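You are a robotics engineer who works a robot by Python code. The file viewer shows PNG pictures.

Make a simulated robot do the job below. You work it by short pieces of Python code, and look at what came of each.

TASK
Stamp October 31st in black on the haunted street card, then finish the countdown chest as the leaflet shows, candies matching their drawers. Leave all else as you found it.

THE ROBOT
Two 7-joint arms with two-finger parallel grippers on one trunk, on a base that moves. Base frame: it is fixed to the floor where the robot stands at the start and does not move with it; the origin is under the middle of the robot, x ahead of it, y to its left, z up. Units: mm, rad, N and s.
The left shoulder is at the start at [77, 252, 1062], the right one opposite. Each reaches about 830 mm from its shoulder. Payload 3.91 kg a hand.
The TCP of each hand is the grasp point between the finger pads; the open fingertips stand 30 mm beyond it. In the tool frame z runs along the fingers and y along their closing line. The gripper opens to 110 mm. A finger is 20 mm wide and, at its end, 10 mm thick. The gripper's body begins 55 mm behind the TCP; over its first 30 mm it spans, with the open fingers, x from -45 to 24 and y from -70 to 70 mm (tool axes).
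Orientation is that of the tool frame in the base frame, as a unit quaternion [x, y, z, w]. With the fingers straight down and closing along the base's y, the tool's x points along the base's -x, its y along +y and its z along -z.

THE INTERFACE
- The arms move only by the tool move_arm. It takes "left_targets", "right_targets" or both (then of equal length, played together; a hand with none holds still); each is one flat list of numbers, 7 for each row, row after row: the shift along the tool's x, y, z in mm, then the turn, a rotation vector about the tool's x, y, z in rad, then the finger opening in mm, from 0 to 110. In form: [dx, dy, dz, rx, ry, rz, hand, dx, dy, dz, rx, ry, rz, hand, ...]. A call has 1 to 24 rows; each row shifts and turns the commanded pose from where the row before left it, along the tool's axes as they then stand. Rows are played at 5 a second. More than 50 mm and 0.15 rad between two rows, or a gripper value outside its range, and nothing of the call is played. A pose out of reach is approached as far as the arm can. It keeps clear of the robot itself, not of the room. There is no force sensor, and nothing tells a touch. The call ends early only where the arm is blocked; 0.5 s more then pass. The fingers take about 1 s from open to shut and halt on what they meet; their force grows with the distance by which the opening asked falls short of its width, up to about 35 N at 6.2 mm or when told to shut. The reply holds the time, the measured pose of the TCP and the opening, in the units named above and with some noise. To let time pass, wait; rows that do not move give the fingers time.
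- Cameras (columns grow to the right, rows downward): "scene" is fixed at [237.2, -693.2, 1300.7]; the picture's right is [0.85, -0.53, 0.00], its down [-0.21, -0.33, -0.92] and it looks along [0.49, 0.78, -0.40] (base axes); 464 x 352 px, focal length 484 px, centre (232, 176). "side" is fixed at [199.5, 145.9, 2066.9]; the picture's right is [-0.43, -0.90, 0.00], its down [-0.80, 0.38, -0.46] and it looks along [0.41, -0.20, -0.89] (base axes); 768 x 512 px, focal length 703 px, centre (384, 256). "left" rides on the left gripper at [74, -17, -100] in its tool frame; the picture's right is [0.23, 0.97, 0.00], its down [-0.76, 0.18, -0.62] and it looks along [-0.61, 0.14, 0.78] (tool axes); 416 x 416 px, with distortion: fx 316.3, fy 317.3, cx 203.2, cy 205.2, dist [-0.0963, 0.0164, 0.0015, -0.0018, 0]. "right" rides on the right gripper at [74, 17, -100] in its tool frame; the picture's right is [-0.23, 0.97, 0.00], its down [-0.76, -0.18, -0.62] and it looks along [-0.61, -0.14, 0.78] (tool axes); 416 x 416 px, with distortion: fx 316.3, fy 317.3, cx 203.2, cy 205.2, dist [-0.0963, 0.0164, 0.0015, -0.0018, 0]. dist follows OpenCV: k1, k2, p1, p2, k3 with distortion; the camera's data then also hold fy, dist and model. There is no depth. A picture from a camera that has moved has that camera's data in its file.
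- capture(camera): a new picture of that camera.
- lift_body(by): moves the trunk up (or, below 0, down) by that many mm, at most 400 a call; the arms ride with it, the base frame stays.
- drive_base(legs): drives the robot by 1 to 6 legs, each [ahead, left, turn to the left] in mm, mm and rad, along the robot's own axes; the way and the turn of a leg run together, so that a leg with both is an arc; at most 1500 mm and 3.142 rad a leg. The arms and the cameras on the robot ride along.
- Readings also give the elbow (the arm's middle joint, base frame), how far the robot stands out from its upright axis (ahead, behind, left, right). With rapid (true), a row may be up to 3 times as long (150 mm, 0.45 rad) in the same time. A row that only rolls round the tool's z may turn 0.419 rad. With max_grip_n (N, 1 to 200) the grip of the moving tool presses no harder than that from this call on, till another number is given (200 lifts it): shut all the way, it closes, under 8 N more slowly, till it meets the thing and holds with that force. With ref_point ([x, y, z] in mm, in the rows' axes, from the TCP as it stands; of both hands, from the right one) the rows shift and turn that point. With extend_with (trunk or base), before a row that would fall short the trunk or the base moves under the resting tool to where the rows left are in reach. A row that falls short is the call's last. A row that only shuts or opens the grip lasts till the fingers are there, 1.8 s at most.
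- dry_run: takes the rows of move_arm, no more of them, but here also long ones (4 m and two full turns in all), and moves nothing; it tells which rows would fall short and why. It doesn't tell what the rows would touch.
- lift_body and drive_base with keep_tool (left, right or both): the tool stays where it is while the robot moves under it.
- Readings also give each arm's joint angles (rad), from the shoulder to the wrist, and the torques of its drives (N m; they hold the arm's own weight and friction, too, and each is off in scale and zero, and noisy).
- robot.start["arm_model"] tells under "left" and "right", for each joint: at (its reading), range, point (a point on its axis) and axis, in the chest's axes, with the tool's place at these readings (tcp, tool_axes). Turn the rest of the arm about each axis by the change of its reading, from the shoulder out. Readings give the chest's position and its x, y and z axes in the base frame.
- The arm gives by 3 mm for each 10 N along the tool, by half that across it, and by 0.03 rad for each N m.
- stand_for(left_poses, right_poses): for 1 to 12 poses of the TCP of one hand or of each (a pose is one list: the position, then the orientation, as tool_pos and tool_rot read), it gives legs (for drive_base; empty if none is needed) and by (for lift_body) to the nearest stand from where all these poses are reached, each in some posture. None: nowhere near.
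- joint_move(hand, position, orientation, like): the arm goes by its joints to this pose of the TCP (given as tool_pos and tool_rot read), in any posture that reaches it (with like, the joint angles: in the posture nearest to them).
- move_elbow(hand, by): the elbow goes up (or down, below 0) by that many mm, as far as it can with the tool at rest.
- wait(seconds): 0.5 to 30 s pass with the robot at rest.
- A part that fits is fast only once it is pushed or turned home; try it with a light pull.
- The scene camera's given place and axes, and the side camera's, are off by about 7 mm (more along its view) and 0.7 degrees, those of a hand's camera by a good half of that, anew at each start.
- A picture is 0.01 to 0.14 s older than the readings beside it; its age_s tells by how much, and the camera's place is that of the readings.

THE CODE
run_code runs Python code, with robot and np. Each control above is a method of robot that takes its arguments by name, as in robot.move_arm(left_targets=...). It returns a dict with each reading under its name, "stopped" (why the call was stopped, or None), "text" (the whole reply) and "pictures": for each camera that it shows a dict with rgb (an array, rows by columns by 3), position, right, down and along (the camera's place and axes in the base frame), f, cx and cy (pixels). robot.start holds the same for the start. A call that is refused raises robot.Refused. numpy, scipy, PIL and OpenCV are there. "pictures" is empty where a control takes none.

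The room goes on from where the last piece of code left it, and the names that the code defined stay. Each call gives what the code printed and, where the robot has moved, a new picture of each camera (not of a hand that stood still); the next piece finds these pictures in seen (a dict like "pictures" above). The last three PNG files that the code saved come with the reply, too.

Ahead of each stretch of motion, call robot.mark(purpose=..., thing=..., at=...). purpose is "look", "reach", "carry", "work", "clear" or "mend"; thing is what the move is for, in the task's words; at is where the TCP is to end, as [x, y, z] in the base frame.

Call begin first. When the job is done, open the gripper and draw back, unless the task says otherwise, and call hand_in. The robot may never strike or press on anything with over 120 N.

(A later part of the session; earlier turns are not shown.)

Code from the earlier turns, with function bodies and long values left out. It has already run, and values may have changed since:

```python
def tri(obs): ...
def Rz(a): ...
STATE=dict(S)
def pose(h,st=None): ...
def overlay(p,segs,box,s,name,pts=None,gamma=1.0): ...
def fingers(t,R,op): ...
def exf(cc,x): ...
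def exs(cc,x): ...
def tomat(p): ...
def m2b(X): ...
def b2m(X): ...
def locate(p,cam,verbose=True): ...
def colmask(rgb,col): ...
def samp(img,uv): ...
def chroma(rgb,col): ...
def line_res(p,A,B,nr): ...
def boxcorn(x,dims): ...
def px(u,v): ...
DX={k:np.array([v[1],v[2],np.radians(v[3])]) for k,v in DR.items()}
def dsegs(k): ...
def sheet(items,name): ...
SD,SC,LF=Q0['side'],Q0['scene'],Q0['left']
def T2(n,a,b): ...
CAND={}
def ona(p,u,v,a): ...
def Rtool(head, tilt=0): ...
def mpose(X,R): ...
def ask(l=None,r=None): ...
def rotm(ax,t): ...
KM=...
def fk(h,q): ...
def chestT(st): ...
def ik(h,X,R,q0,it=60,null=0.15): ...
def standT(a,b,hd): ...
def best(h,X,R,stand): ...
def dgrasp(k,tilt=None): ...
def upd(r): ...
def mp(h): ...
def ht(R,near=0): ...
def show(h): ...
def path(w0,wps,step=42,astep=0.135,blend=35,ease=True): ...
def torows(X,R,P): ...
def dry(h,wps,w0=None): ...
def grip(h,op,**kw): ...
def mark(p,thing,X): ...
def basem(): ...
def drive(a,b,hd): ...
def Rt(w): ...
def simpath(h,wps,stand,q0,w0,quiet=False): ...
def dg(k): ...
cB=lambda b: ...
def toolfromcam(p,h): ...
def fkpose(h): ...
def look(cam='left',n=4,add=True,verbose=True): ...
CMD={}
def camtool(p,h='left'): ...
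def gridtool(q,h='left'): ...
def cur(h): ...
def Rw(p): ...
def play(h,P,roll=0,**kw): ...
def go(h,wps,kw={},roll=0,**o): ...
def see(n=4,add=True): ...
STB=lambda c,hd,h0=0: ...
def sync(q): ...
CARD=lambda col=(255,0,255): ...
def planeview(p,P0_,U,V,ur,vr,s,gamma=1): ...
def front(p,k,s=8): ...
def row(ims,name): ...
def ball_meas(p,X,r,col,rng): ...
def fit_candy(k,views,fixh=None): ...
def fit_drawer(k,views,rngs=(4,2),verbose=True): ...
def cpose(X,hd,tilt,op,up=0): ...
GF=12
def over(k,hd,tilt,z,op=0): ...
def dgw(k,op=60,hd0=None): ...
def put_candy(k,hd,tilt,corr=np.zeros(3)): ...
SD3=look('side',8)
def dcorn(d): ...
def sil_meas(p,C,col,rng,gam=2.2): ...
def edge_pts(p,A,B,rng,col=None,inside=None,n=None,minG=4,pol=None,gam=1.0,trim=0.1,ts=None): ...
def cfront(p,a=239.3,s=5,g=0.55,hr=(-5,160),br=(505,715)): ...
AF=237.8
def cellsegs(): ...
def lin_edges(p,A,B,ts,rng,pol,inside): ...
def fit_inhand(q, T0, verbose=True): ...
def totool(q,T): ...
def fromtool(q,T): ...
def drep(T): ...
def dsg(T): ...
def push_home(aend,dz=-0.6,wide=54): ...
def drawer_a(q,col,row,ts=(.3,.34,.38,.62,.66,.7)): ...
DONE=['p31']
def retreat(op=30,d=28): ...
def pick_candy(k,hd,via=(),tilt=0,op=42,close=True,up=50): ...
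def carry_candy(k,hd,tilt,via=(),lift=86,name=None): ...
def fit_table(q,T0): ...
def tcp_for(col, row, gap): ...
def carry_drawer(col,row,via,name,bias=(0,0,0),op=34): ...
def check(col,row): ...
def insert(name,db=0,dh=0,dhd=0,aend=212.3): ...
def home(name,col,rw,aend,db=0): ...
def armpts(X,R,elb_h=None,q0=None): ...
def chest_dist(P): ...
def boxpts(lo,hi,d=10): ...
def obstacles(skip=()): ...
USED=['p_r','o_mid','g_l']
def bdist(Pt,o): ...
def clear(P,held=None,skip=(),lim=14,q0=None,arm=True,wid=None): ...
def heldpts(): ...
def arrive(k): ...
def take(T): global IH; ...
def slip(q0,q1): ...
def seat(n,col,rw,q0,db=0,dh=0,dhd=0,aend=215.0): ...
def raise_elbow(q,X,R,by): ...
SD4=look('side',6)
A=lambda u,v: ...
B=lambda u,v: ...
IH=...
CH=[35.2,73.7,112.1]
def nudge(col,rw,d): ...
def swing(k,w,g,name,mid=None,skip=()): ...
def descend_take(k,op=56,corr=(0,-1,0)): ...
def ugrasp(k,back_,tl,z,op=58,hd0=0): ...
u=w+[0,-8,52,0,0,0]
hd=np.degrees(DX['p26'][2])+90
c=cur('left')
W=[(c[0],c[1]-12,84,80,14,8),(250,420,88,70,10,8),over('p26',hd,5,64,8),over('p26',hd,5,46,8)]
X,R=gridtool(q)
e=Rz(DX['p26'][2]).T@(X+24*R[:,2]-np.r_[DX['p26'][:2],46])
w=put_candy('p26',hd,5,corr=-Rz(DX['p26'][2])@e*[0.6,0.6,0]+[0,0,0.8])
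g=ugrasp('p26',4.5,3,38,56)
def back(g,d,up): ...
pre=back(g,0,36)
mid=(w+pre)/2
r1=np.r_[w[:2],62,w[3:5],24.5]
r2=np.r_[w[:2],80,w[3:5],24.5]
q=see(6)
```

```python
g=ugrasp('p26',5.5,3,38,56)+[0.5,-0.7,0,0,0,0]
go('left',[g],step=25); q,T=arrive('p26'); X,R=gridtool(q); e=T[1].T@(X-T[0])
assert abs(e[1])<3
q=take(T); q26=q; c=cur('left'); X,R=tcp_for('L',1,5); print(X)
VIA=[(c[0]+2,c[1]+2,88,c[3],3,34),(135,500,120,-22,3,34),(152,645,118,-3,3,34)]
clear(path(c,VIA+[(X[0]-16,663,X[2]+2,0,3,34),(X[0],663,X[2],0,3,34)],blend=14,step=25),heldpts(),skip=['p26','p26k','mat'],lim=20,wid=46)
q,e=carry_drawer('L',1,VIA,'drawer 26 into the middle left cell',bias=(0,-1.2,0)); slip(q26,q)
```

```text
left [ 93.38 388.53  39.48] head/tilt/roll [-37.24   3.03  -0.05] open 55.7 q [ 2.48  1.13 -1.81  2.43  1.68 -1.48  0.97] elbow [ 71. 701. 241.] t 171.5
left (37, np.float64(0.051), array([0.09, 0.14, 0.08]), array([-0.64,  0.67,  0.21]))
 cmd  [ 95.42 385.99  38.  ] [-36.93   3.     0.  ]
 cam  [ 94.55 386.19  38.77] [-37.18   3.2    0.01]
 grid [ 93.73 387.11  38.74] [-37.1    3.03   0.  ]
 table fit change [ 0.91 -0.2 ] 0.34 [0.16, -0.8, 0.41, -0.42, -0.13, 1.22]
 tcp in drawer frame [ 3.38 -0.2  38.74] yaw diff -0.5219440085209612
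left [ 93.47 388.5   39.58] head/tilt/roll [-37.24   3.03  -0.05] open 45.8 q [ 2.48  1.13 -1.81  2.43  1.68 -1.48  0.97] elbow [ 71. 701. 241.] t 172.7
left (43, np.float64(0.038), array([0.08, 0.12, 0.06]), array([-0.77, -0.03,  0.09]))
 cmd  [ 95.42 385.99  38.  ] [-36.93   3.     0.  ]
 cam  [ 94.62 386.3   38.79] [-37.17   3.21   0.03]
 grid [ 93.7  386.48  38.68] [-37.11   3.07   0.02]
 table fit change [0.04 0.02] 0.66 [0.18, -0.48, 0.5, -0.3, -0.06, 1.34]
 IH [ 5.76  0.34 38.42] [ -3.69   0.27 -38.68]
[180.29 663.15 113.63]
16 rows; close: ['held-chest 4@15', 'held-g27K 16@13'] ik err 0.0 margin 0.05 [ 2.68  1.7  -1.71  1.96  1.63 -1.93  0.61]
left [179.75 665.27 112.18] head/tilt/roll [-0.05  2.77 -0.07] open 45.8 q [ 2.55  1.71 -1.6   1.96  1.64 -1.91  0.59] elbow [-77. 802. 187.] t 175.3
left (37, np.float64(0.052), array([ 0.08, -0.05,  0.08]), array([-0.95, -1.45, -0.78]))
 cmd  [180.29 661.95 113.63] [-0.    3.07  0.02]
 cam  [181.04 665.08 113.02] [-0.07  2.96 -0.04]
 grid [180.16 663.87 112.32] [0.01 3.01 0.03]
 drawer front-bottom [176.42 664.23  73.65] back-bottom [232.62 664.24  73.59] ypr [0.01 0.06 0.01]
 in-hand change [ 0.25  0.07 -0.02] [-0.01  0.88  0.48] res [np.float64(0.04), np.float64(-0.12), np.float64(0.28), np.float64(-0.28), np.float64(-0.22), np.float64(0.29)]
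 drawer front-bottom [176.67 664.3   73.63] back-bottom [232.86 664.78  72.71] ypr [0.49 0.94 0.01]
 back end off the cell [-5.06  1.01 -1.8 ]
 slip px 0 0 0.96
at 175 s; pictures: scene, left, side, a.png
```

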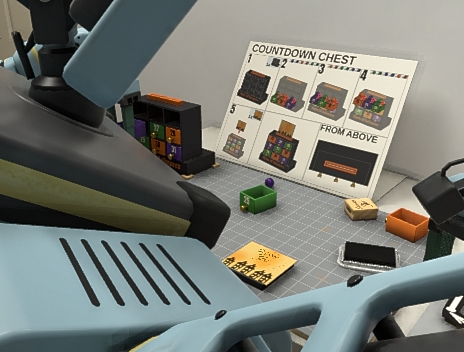

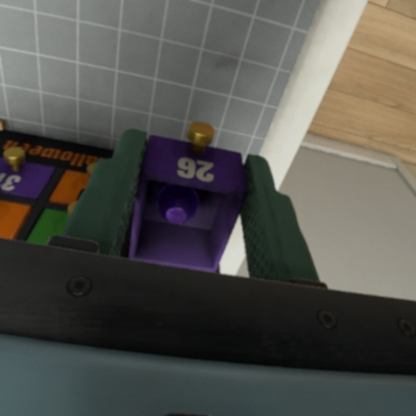

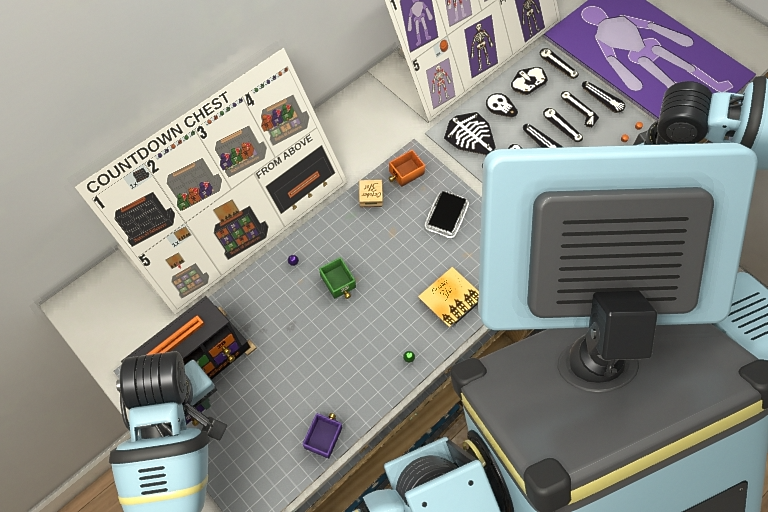

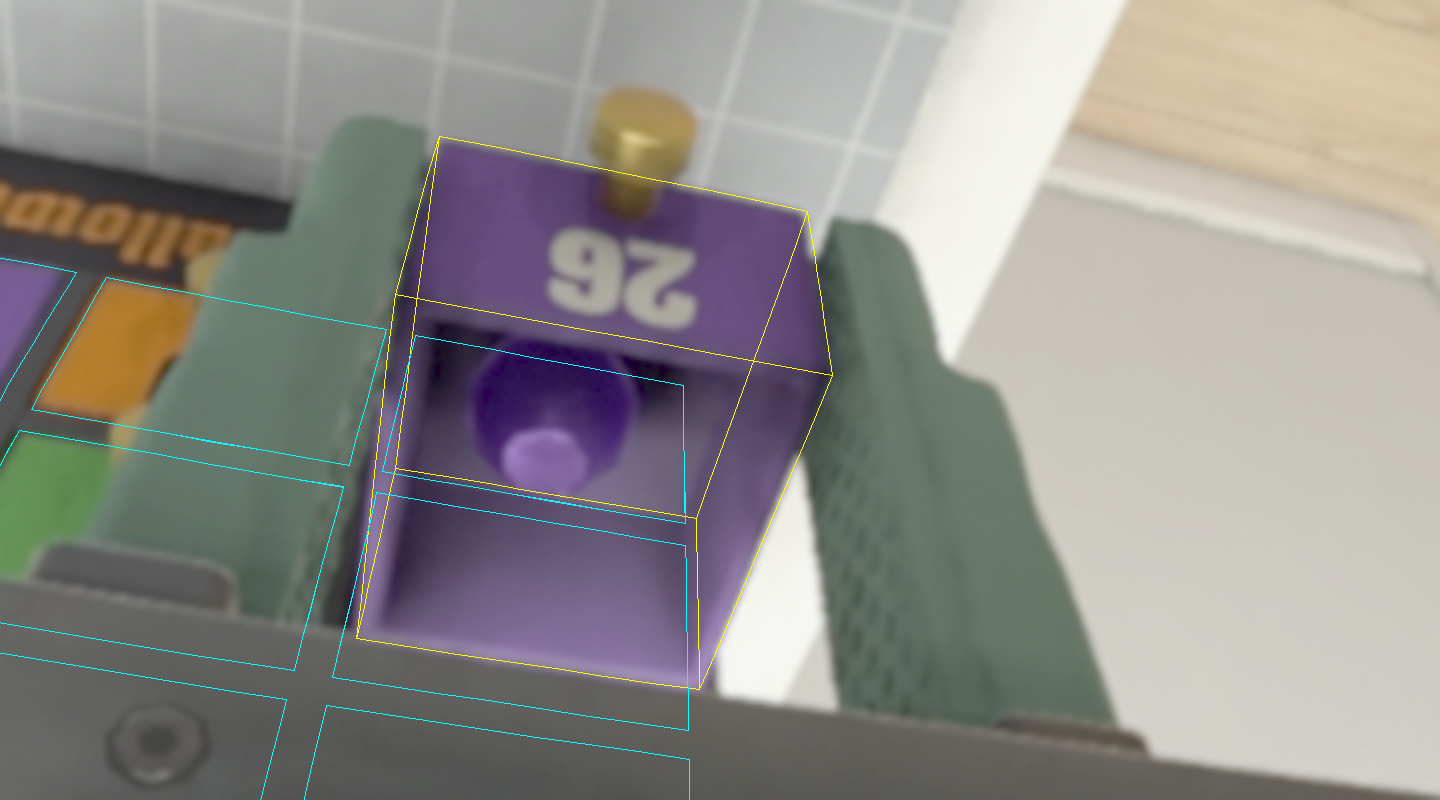

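```python
q=nudge('L',1,[2.5,-0.6,1.0]); slip(q26,q)
```

```text
left (37, np.float64(0.049), array([-0.02, -0.09,  0.16]), array([-0.32, -1.14, -0.75]))
 cmd  [182.79 661.35 114.63] [-0.    3.07  0.02]
 cam  [182.8  663.83 114.09] [-0.19  2.91  0.08]
 grid [182.59 662.89 113.46] [-0.03  3.    0.06]
 drawer front-bottom [178.85 663.27  74.79] back-bottom [235.05 663.24  74.72] ypr [-0.03  0.07  0.04]
 back end off the cell [-2.75 -0.26 -0.23]
 slip px 0 0 0.96
at 176 s; pictures: scene, side
```

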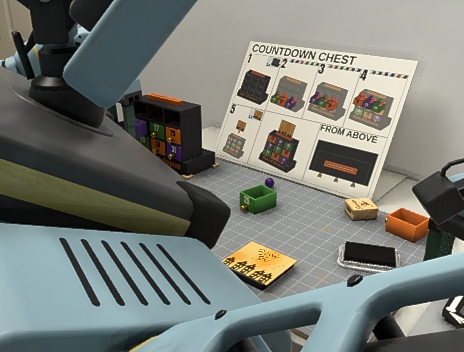

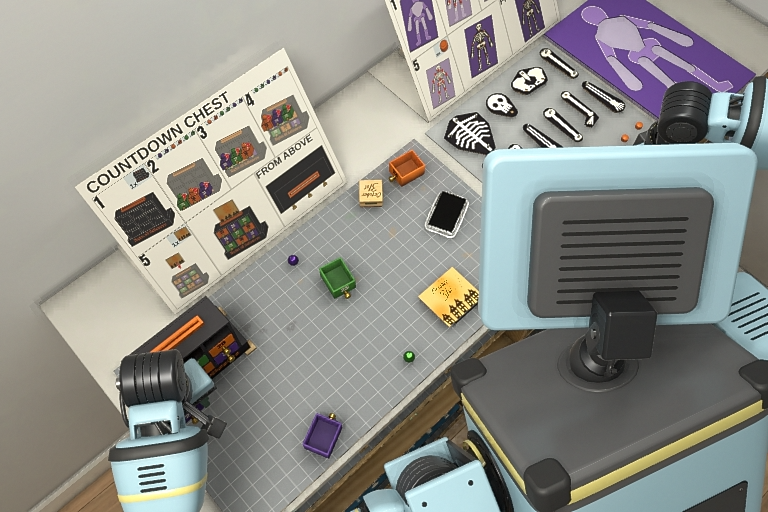

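```python
c=cur('left'); w=c+[0,0.25,0.15,0,0,0]; mark('work','slide drawer 26 into its cell',np.r_[221,w[1:3]])
play('left',np.array([np.r_[a,w[1:]] for a in (185,188,192,199,208,216,221)]),roll=0.02); show('left')
q=see(6); drep(fromtool(q,IH))
assert slip(q26,q)<=2 and abs(gridtool(q)[0][0]-221)<3
c=cur('left'); b=c[1]+0.4; mark('work','push drawer 26 home',(213.4,663.5,109)); tq0=np.array(STATE['left_joint torques'])
P=[(221,c[1],c[2]-0.6,0,3,55),(221,c[1],c[2]-0.6,0,3,55),(212,b,113,0,8,55),(202,b,112,0,15,55),(193,b,110.5,0,22.5,55),(188,b,109.3,0,30,55),(187,b,109.3,0,30,55)]
P+=[(a,b,109.3,0,30,op) for a,op in [(187,38),(188,25),(192,25),(200,25),(207,25),(212,25),(215,25),(215,25)]]
play('left',np.array(P)); show('left'); q=see(8,add=False); print(np.array(STATE['left_joint torques'])-tq0)
cfront(q,a=AF,s=5,hr=(15,150),g=0.5).save('a.png')
```

```text
left [221.09 663.8  113.58] head/tilt/roll [-0.18  2.88 -0.09] open 45.8 q [ 2.51  1.6  -1.6   1.81  1.62 -1.87  0.55] elbow [-55. 792. 200.] t 177.6
left (23, np.float64(0.053), array([-0.01,  0.08,  0.02]), array([0.32, 0.08, 0.  ]))
 cmd  [221.   661.6  114.78] [-0.    3.07  0.02]
 cam  [220.51 662.66 114.29] [-0.08  2.85  0.02]
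 grid [220.71 662.75 114.18] [-0.06  2.77  0.01]
 drawer front-bottom [216.81 663.09  75.52] back-bottom [273.01 663.04  75.23] ypr [-0.06  0.3  -0.01]
 slip px 0 0 0.93
left [213.38 663.27 107.88] head/tilt/roll [-0.14 29.72 -0.28] open 24.5 q [ 2.49  1.87 -1.58  2.15  1.37 -1.48  0.6 ] elbow [-129.  811.  169.] t 181.8
left None
 cmd  [215.  662.  109.3] [ 0. 30.  0.]
 cam  [213.73 663.05 108.36] [-0.04 29.79 -0.31]
 grid [213.73 663.05 108.36] [-0.04 29.79 -0.31]
[-4.11  0.09  0.2  -0.64 -0.52  0.76 -0.04]
at 182 s; pictures: scene, left, side, a.png
```

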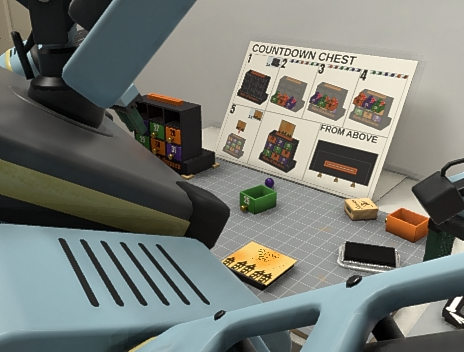

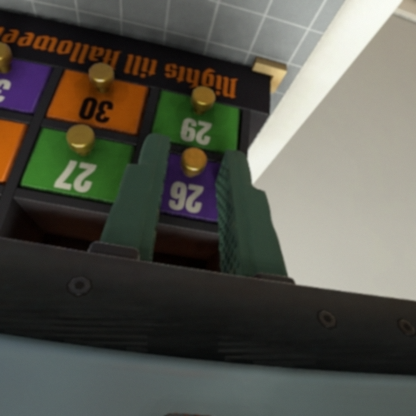

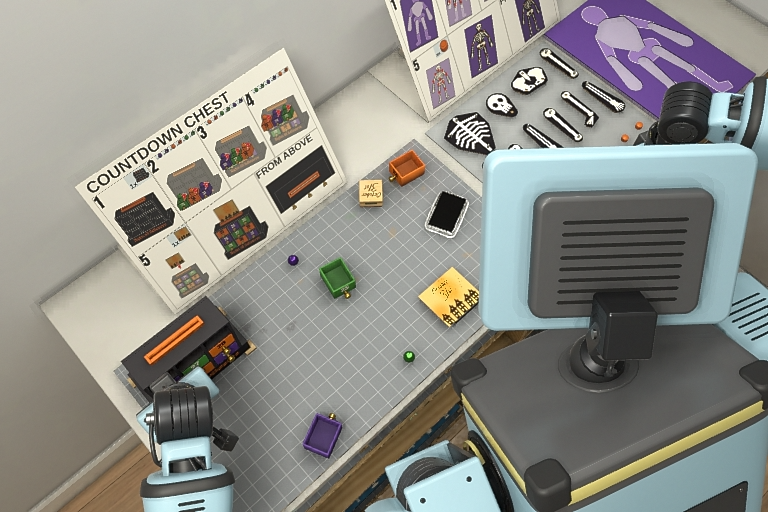

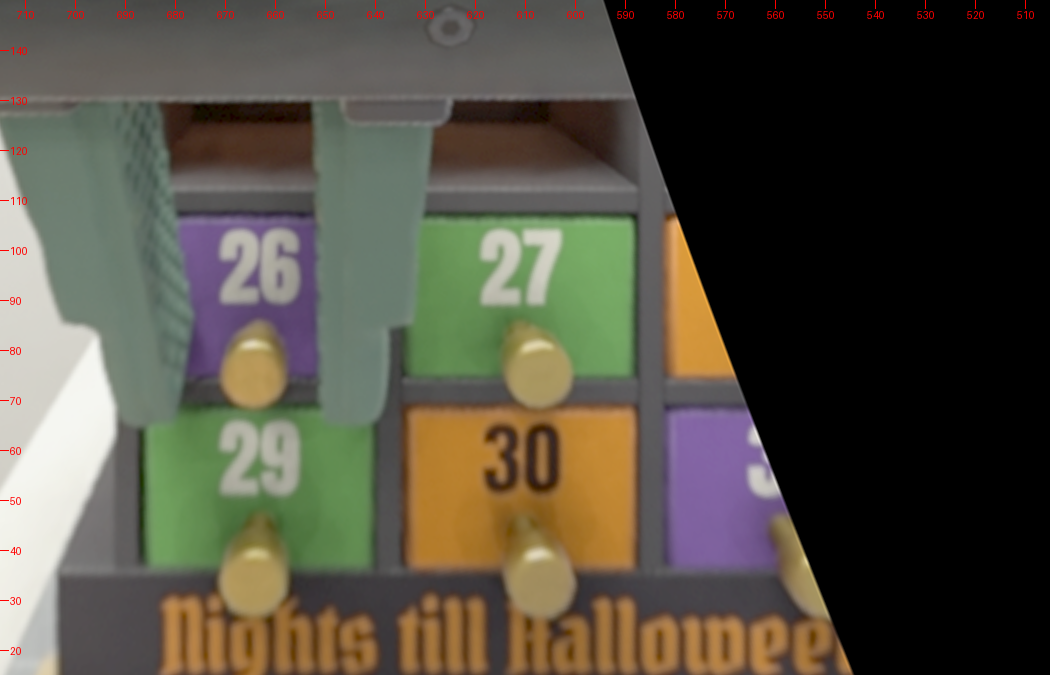

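```python
DONE.append('p26')
hd=np.degrees(DX['g25'][2])+90
w=cpose(CAND['g_m'],60,12,42,-0.3); u=w+[0,0,50,0,0,0]; g=dgw('g25',56)
V1=[retreat(38),(150,500,112,12,12,36),(90,370,100,45,10,42)]
W=V1+[u,w,u,over('g25',hd,5,62),over('g25',hd,5,20),over('g25',hd,5,62),back(g,10,38),g,g+[0,0,55,0,0,0],(185,450,150,-15,30,46),(158,545,152,-3,30,46),(171,558,148,0,30,46),(212,558,148,0,30,46)]
clear(path(cur('left'),W,step=30,blend=10),skip=['mat','g25','g25k','g_m'],lim=15); dry('left',W)
```

```text
51 rows; close: ['fing-chest 1@50', 'fing-p26K 9@0'] ik err 17.9 margin 0.00 [ 2.93  1.6  -1.92  2.26  1.4  -1.64  0.96]
17 rows: every row is in reach
at 182 s; pictures: scene, side
```

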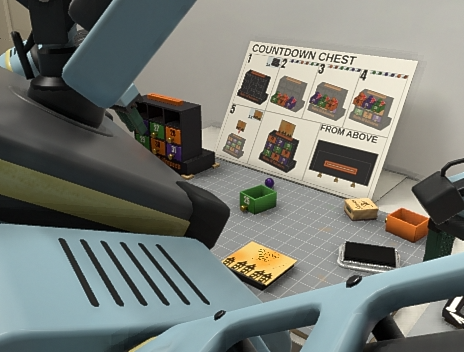

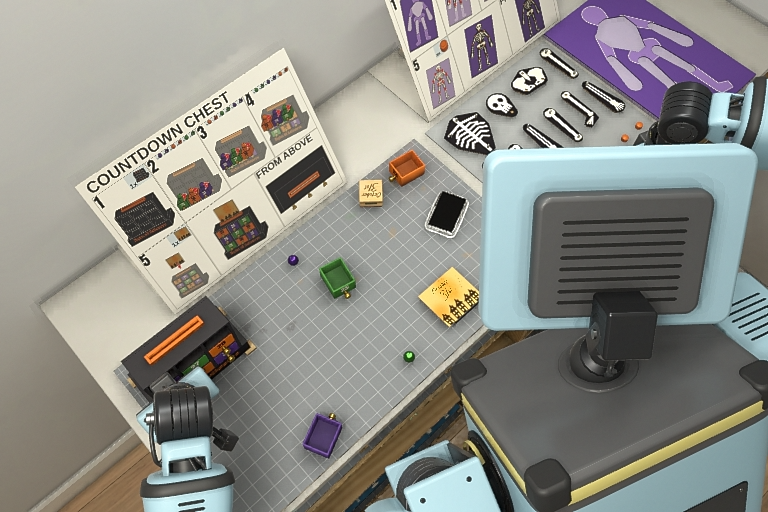

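```python
def joints(P,every=3):
    qq=np.array(STATE['left_joint angles']); lo,hi=KM['left']['rg'].T
    for i,p in enumerate(P):
        qq,err,J=armpts(p[:3],Rtool(p[3],p[4]),q0=qq); m=np.minimum(qq-lo,hi-qq)
        if m.min()<0.08: print(i,p[:5].round(),qq,'err %.1f'%err,'joint',m.argmin()+1)
w=cpose(CAND['g_m'],20,-8,42,-1); u=w+[0,0,50,0,0,0]
V1=[retreat(38),(155,500,108,8,10,36),(100,380,95,16,-4,42)]
W=V1+[u,w,u,over('g25',hd,5,62),over('g25',hd,5,20),over('g25',hd,5,62),back(g,10,38),g,g+[0,0,55,0,0,0],(185,450,150,-15,30,46),(158,545,152,-3,30,46),(171,558,148,0,30,46),(212,558,148,0,30,46)]
joints(path(cur('left'),W,step=30,blend=10))
```

```text
at 182 s; pictures: none, as the robot has not moved
```

```python
q=pick_candy('g_m',20,V1,tilt=-8); USED.append('g_m'); assert 18<STATE['left_opening']<22
q,e=carry_candy('g25',hd,5,name='green candy into drawer 25')
```

```text
left [ 31.92 329.13  35.48] head/tilt/roll [20.09 -8.05  0.18] open 41.6 q [ 2.31  0.91 -1.64  2.44  1.81 -1.46  2.19] elbow [114. 639. 230.] t 184.7
left (33, np.float64(0.031), array([-0.03,  0.1 ,  0.09]), array([0.96, 1.14, 0.59]))
 cmd  [ 35.79 326.8   33.77] [20. -8.  0.]
 cam  [ 32.63 326.55  36.13] [19.99 -8.06  0.14]
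 grid [ 33.34 327.72  36.62] [20.09 -8.17  0.15]
g_m [ 32.86 324.91  10.     9.71] [12]
 candy in tool [-2.38 -2.55 26.54]
left [ 34.26 328.93  36.28] head/tilt/roll [19.9  -8.09 -0.3 ] open 19.5 q [ 2.31  0.92 -1.64  2.44  1.81 -1.45  2.19] elbow [115. 642. 228.] t 186.8
left [227.58 320.72  70.78] head/tilt/roll [78.2   4.55  0.11] open 19.4 q [ 2.42  0.77 -1.74  1.8   1.74 -1.63  2.71] elbow [133. 599. 258.] t 189.5
left (88, np.float64(0.049), array([-0.13,  0.12,  0.14]), array([ 0.86, -0.73, -0.75]))
 cmd  [228.92 316.56  69.91] [78.53  5.    0.  ]
 cam  [228.14 321.24  71.94] [78.26  4.74  0.02]
 grid [228.6  320.31  70.99] [78.4   4.58  0.11]
g25 [229.64 319.19] -12.7 moved [0.3  0.59] -1.2 56 0.22
 candy off the middle [-1.1   3.44  1.06]
at 190 s; pictures: scene, left, side, a.png
```

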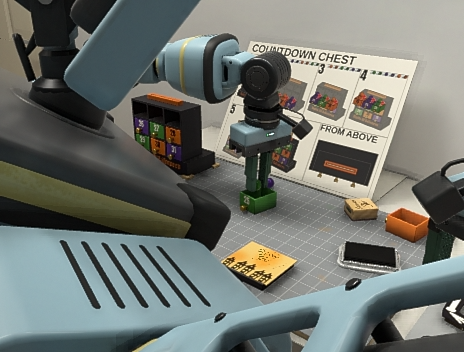

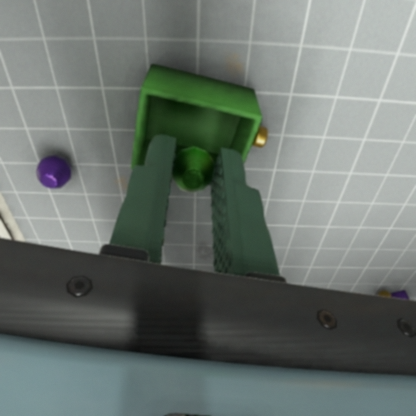

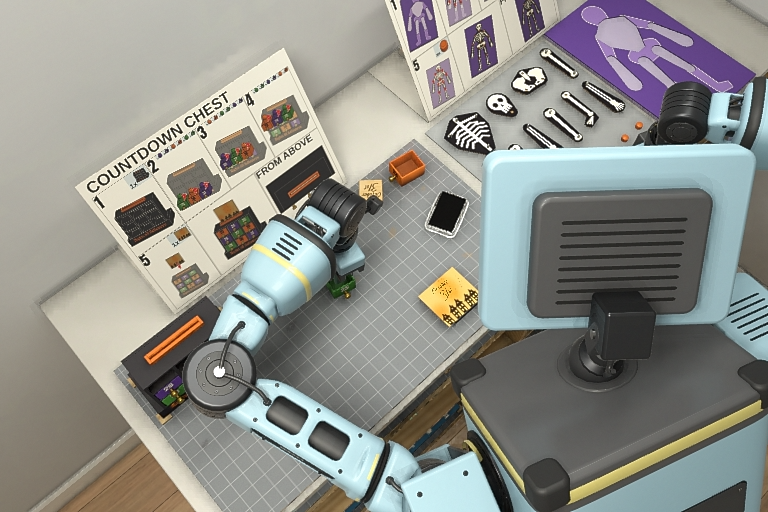

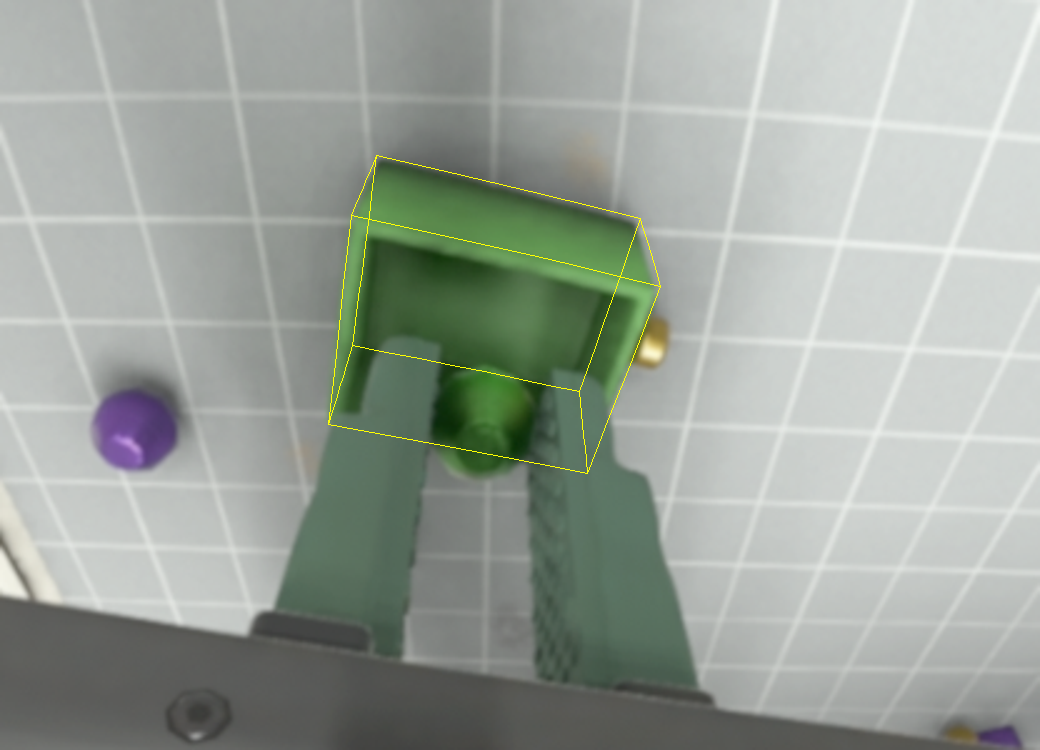

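```python
w=put_candy('g25',hd,5,corr=-Rz(DX['g25'][2])@e*[0.5,0.5,0]+[0,0,0.8])
q,ok=swing('g25',w,dgw('g25',56),'drawer 25'); assert ok
q=descend_take('g25',corr=(0.3,-1,0.5)); q25=q
```

```text
left [226.19 317.28  43.28] head/tilt/roll [78.2   4.62  0.02] open 24.6 q [ 2.38  0.76 -1.77  1.81  1.7  -1.57  2.73] elbow [133. 597. 253.] t 191.1
left [185.03 329.38  73.68] head/tilt/roll [-11.53  30.4   -0.15] open 56.6 q [ 2.5   0.95 -1.81  2.35  1.23 -1.44  1.55] elbow [ 98. 656. 264.] t 195.1
left (75, np.float64(0.052), array([-0.03,  0.16,  0.07]), array([-0.06, -0.6 , -0.13]))
 cmd  [188.67 326.86  73.  ] [-11.47  30.     0.  ]
 cam  [185.66 328.81  73.8 ] [-11.51  30.44  -0.17]
 grid [185.47 328.31  73.35] [-11.44  30.29  -0.24]
g25 [229.67 319.03] -12.2 moved [0.34 0.42] -0.7 80 0.28
left [197.49 326.02  34.88] head/tilt/roll [-12.15  30.4   -0.22] open 56.6 q [ 2.4   0.94 -1.85  2.31  1.11 -1.39  1.56] elbow [108. 653. 244.] t 196.0
left (45, np.float64(0.046), array([-0.08,  0.03,  0.05]), array([-0.47, -0.21,  1.08]))
 cmd  [198.97 324.27  35.5 ] [-11.82  30.     0.  ]
 cam  [198.5  325.41  33.79] [-11.96  30.27  -0.08]
 grid [198.   325.24  34.82] [-11.91  30.25  -0.16]
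 table fit change [0.39 0.39] -0.39 [-0.05, 0.25, 0.11, -0.04, 0.01, -0.12]
 tcp in drawer frame [-4.43 -0.59 34.82] yaw diff 0.29437315340456394
left [197.06 325.63  35.38] head/tilt/roll [-12.13  30.13  -0.57] open 45.6 q [ 2.4   0.95 -1.85  2.31  1.11 -1.38  1.56] elbow [105. 652. 242.] t 197.2
left (53, np.float64(0.045), array([0.08, 0.05, 0.04]), array([-0.64, -0.65,  0.04]))
 cmd  [198.97 324.27  35.5 ] [-11.82  30.     0.  ]
 cam  [198.32 325.15  35.37] [-11.95  30.13  -0.56]
 grid [197.65 324.64  35.29] [-11.91  30.06  -0.49]
 table fit change [ 0.56 -0.25] 0.47 [0.11, 0.94, 0.26, -0.22, 0.41, -0.77]
 IH [13.16  0.65 33.15] [  5.22  -0.   -35.29]
at 197 s; pictures: scene, left, side, b.png, a.png
```

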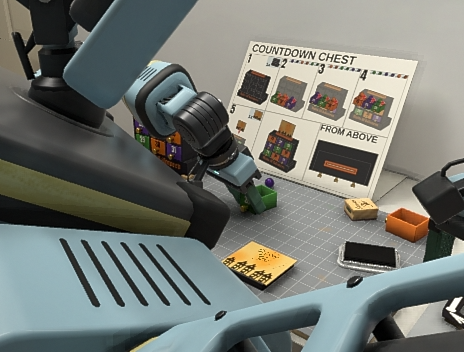

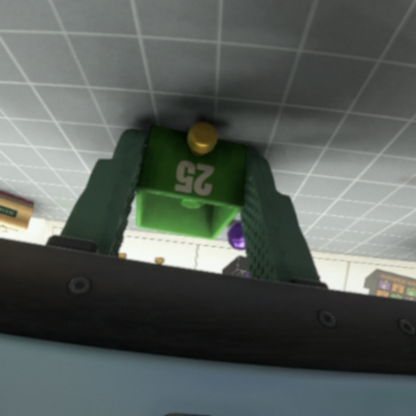

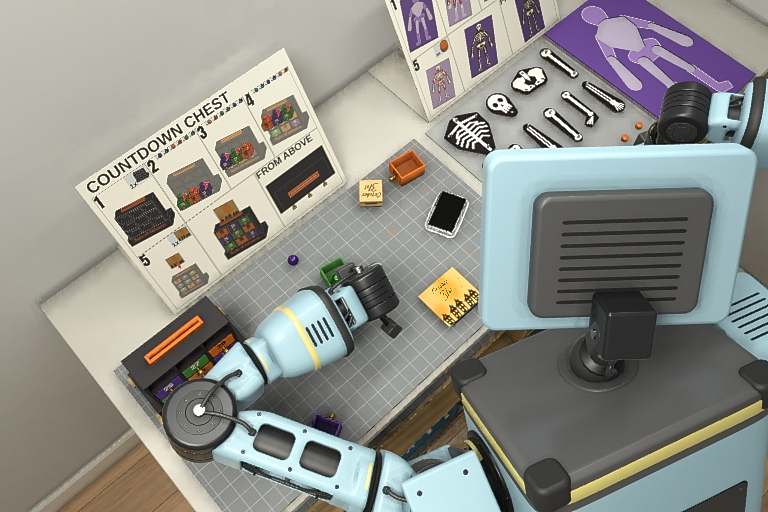

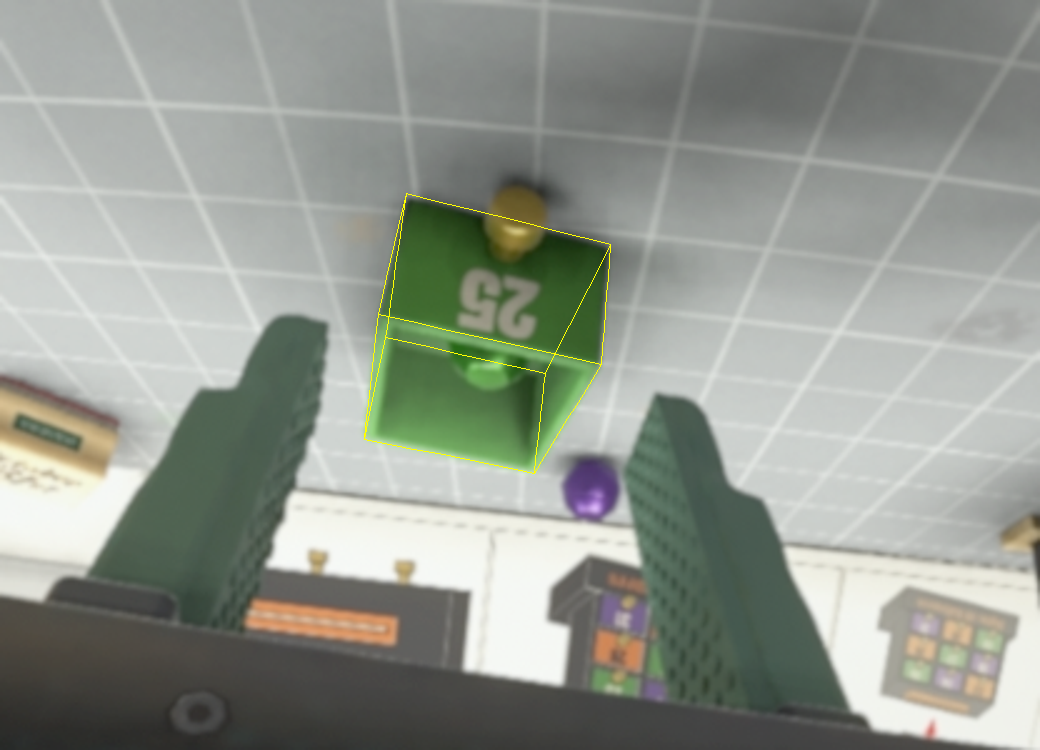

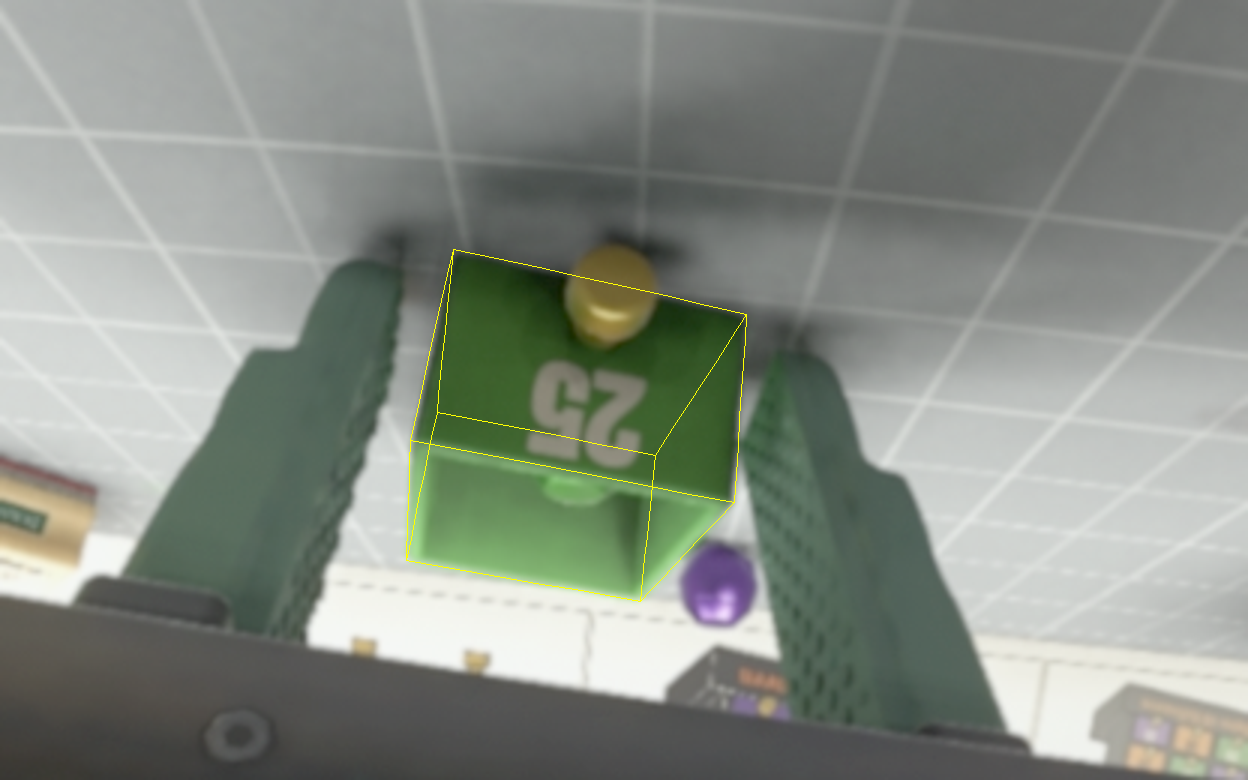

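```python
def square():
    global IH
    xd=IH[1][:,0].copy(); xd[1]=0; xd/=np.linalg.norm(xd); y=np.array([0,1.,0]); t=IH[0].copy(); t[1]=0.4
    IH=(t,np.c_[xd,y,np.cross(xd,y)])
square(); c=cur('left')
VIA=[(c[0]-2,c[1]+2,80,c[3],30,34),(178,440,150,-12,30,34),(157,535,153,-3,30,34)]
P=path(c,VIA+[(156,558,150,0,30,34),(171,558,148,0,30,34)],blend=14,step=25)
clear(P,heldpts(),skip=['g25','g25k','mat'],lim=20,wid=46); joints(P)
q,e=carry_drawer('R',2,VIA,'drawer 25 into the top right cell',bias=(0,-1.0,0.6)); slip(q25,q)
```

```text
14 rows; close: ['held-chest 5@13'] ik err 0.0 margin 0.07 [ 2.74  1.67 -1.66  2.39  1.45 -1.7   1.  ]
10 [162. 513. 152.  -5.  30.] [ 2.74  1.57 -1.66  2.44  1.5  -1.67  1.08] err 0.0 joint 4
11 [157. 536. 152.  -3.  30.] [ 2.75  1.64 -1.65  2.44  1.49 -1.7   1.05] err 0.0 joint 4
left [171.22 561.3  146.18] head/tilt/roll [-0.3  29.94 -0.5 ] open 45.6 q [ 2.6   1.69 -1.55  2.39  1.45 -1.67  0.99] elbow [-79. 803. 191.] t 199.6
left (65, np.float64(0.038), array([0.02, 0.08, 0.09]), array([ 0.49, -0.12, -0.18]))
 cmd  [171.38 557.3  149.23] [ 0.   30.06  0.  ]
 cam  [170.85 560.22 147.7 ] [-0.27 29.94 -0.49]
 grid [171.25 560.3  147.36] [-0.18 29.85 -0.47]
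 drawer front-bottom [176.34 560.4  112.06] back-bottom [232.54 560.22 111.85] ypr [-0.18  0.21 -0.47]
 in-hand change [-0.03  0.02 -0.43] [-0.02 -0.81  0.14] res [np.float64(0.26), np.float64(0.05), np.float64(-0.04), np.float64(0.06), np.float64(-0.09), np.float64(0.14)]
 drawer front-bottom [176.31 560.42 111.63] back-bottom [232.51 560.38 112.22] ypr [-0.04 -0.6  -0.49]
 back end off the cell [-5.27  1.6  -1.31]
 slip px 0 0 0.98
at 200 s; pictures: scene, left, side, a.png
```

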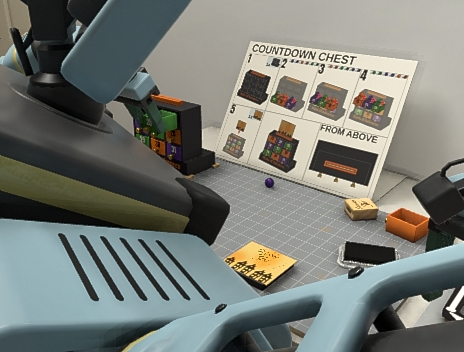

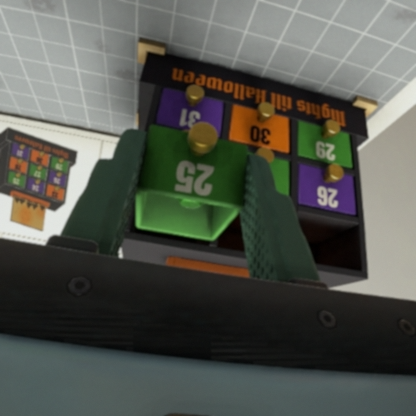

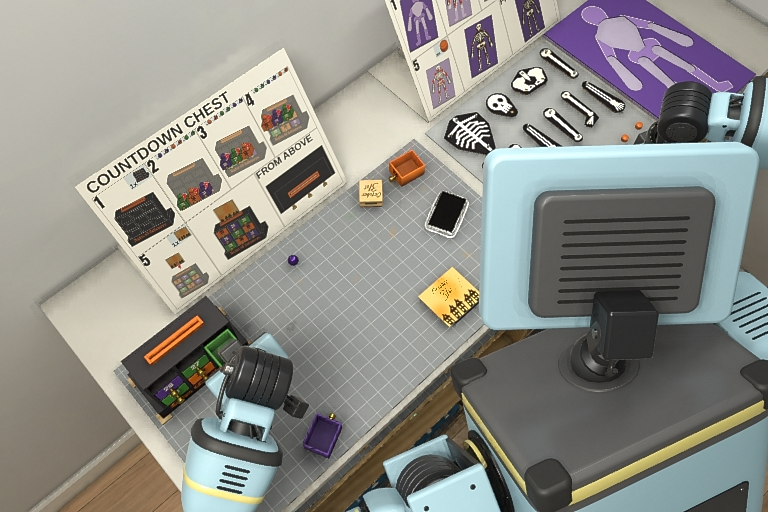

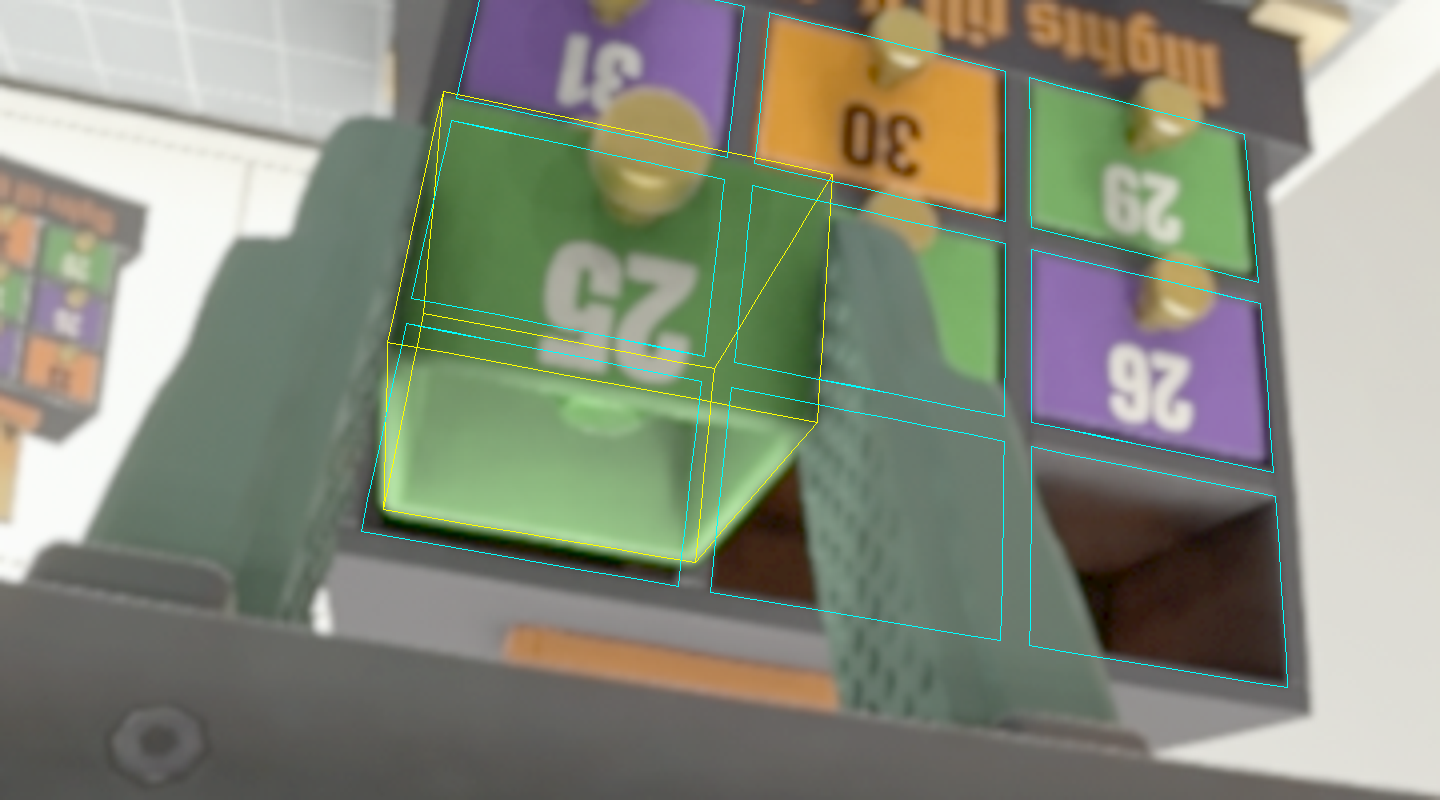

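```python
CH[2]=111.9
q=nudge('R',2,[2.5,-0.8,0.7]); slip(q25,q); print(STATE['chest position'])
row([cfront(q,a=AF,s=7,hr=(95,165),br=(515,705),g=0.5)],'a.png')
```

```text
left (60, np.float64(0.031), array([0.03, 0.07, 0.03]), array([-1.15,  0.4 ,  0.96]))
 cmd  [173.88 556.5  149.93] [ 0.   30.06  0.  ]
 cam  [174.36 557.87 147.92] [-0.29 29.99 -0.46]
 grid [173.15 558.36 148.74] [-0.26 29.92 -0.43]
 drawer front-bottom [178.28 558.47 113.44] back-bottom [234.48 558.22 113.3 ] ypr [-0.26  0.14 -0.43]
 back end off the cell [-3.32 -0.48  0.15]
 slip px 0 0 0.98
[263.3, -234.6, 1076.1]
at 200 s; pictures: scene, left, side, a.png
```

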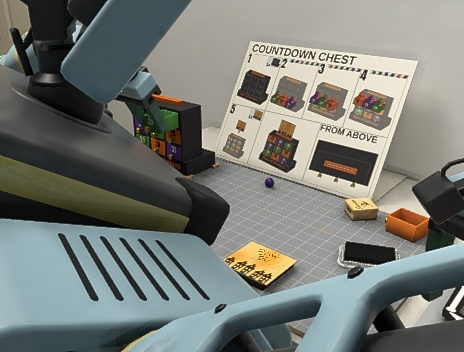

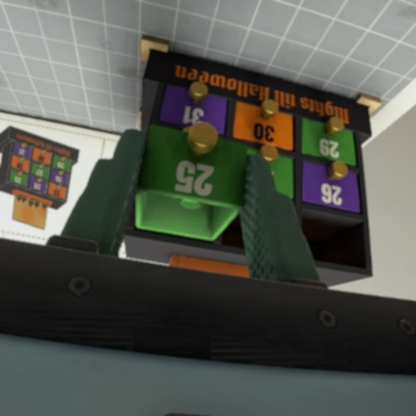

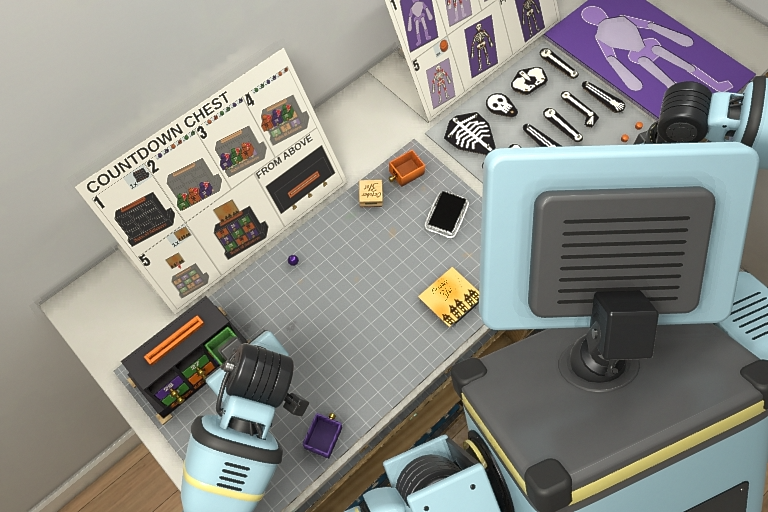

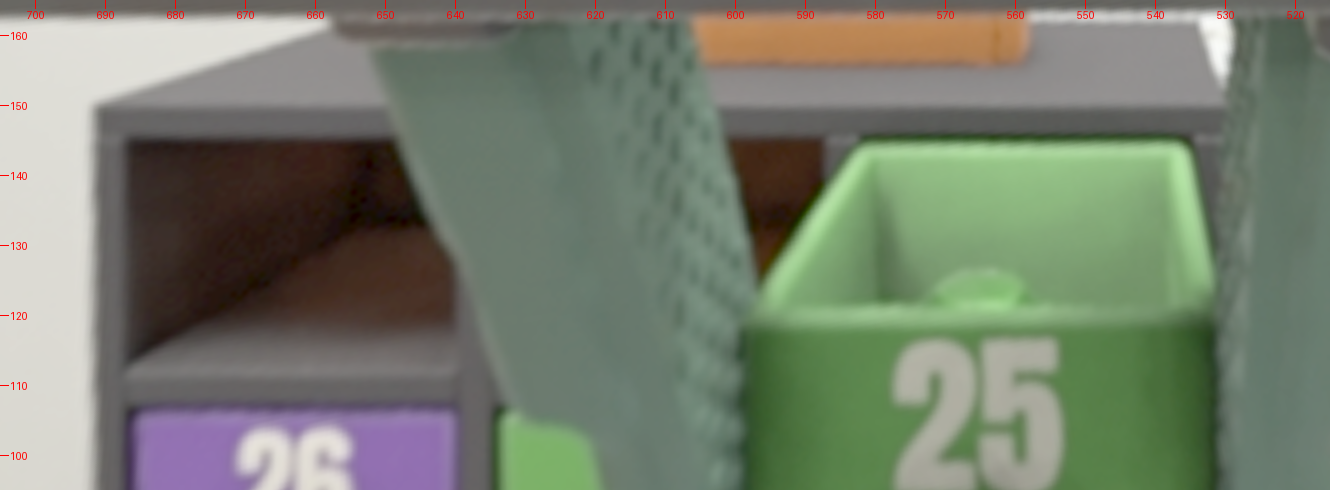

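```python
CH[2]=111.6
c=cur('left'); CMD['left']=CMD['left']
def insert(name,db=0,dh=0,dhd=0,aend=212.3,drl=0):
    c=cur('left'); rl=ht(CMD['left'][1])[2]+drl; w=c+[0,db,dh,dhd,0,0]; mark('work',name,np.r_[aend,w[1:3]])
    A_=[c[0]+1.5,c[0]+4,c[0]+8,c[0]+14,c[0]+22,aend-9,aend-3,aend]
    tq0=np.array(STATE['left_joint torques'])
    play('left',np.array([np.r_[a,w[1:]] for a in A_]),roll=rl); show('left')
    q=see(6); T=fromtool(q,IH); drep(T); print(' dtorque',np.array(STATE['left_joint torques'])-tq0)
    overlay(q,dsg(T)+cellsegs(),(40,60,400,300),3.5,'a.png',gamma=0.5); return q
q=seat(25,'R',2,q,db=0.25,dh=-0.6,dhd=0.2,aend=214.5)
```

```text
left [211.46 559.33 148.18] head/tilt/roll [ 0.06 29.94 -0.48] open 45.6 q [ 2.55  1.61 -1.56  2.27  1.41 -1.62  0.96] elbow [-53. 793. 204.] t 202.0
left (30, np.float64(0.024), array([ 0.04, -0.  ,  0.15]), array([-0.32, -0.69,  0.13]))
 cmd  [212.3  556.75 149.33] [ 0.2  30.06  0.  ]
 cam  [211.68 558.32 148.5 ] [ 0.14 29.83 -0.46]
 grid [211.33 557.96 148.64] [ 0.29 29.83 -0.42]
 drawer front-bottom [216.4  558.13 113.33] back-bottom [272.6  558.41 113.11] ypr [ 0.28  0.23 -0.42]
 dtorque [ 1.51  1.15  1.23  0.47 -0.12 -0.02 -0.04]
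 slip px 0 0 1.0
left [213.94 560.23 148.58] head/tilt/roll [ 0.01 29.87 -0.22] open 24.9 q [ 2.52  1.61 -1.54  2.26  1.4  -1.61  0.95] elbow [-52. 793. 204.] t 207.2
left (27, np.float64(0.028), array([0.03, 0.  , 0.2 ]), array([-1.8 ,  0.02,  0.36]))
 cmd  [214.5  556.75 148.73] [ 0.2  30.06  0.  ]
 cam  [215.12 557.98 147.56] [ 0.03 29.88 -0.25]
 grid [213.27 558.43 147.93] [ 0.23 29.88 -0.22]
 dtorque [-0.6   0.38 -0.31 -0.22  0.    0.13  0.03]
at 207 s; pictures: scene, left, side, a.png
```

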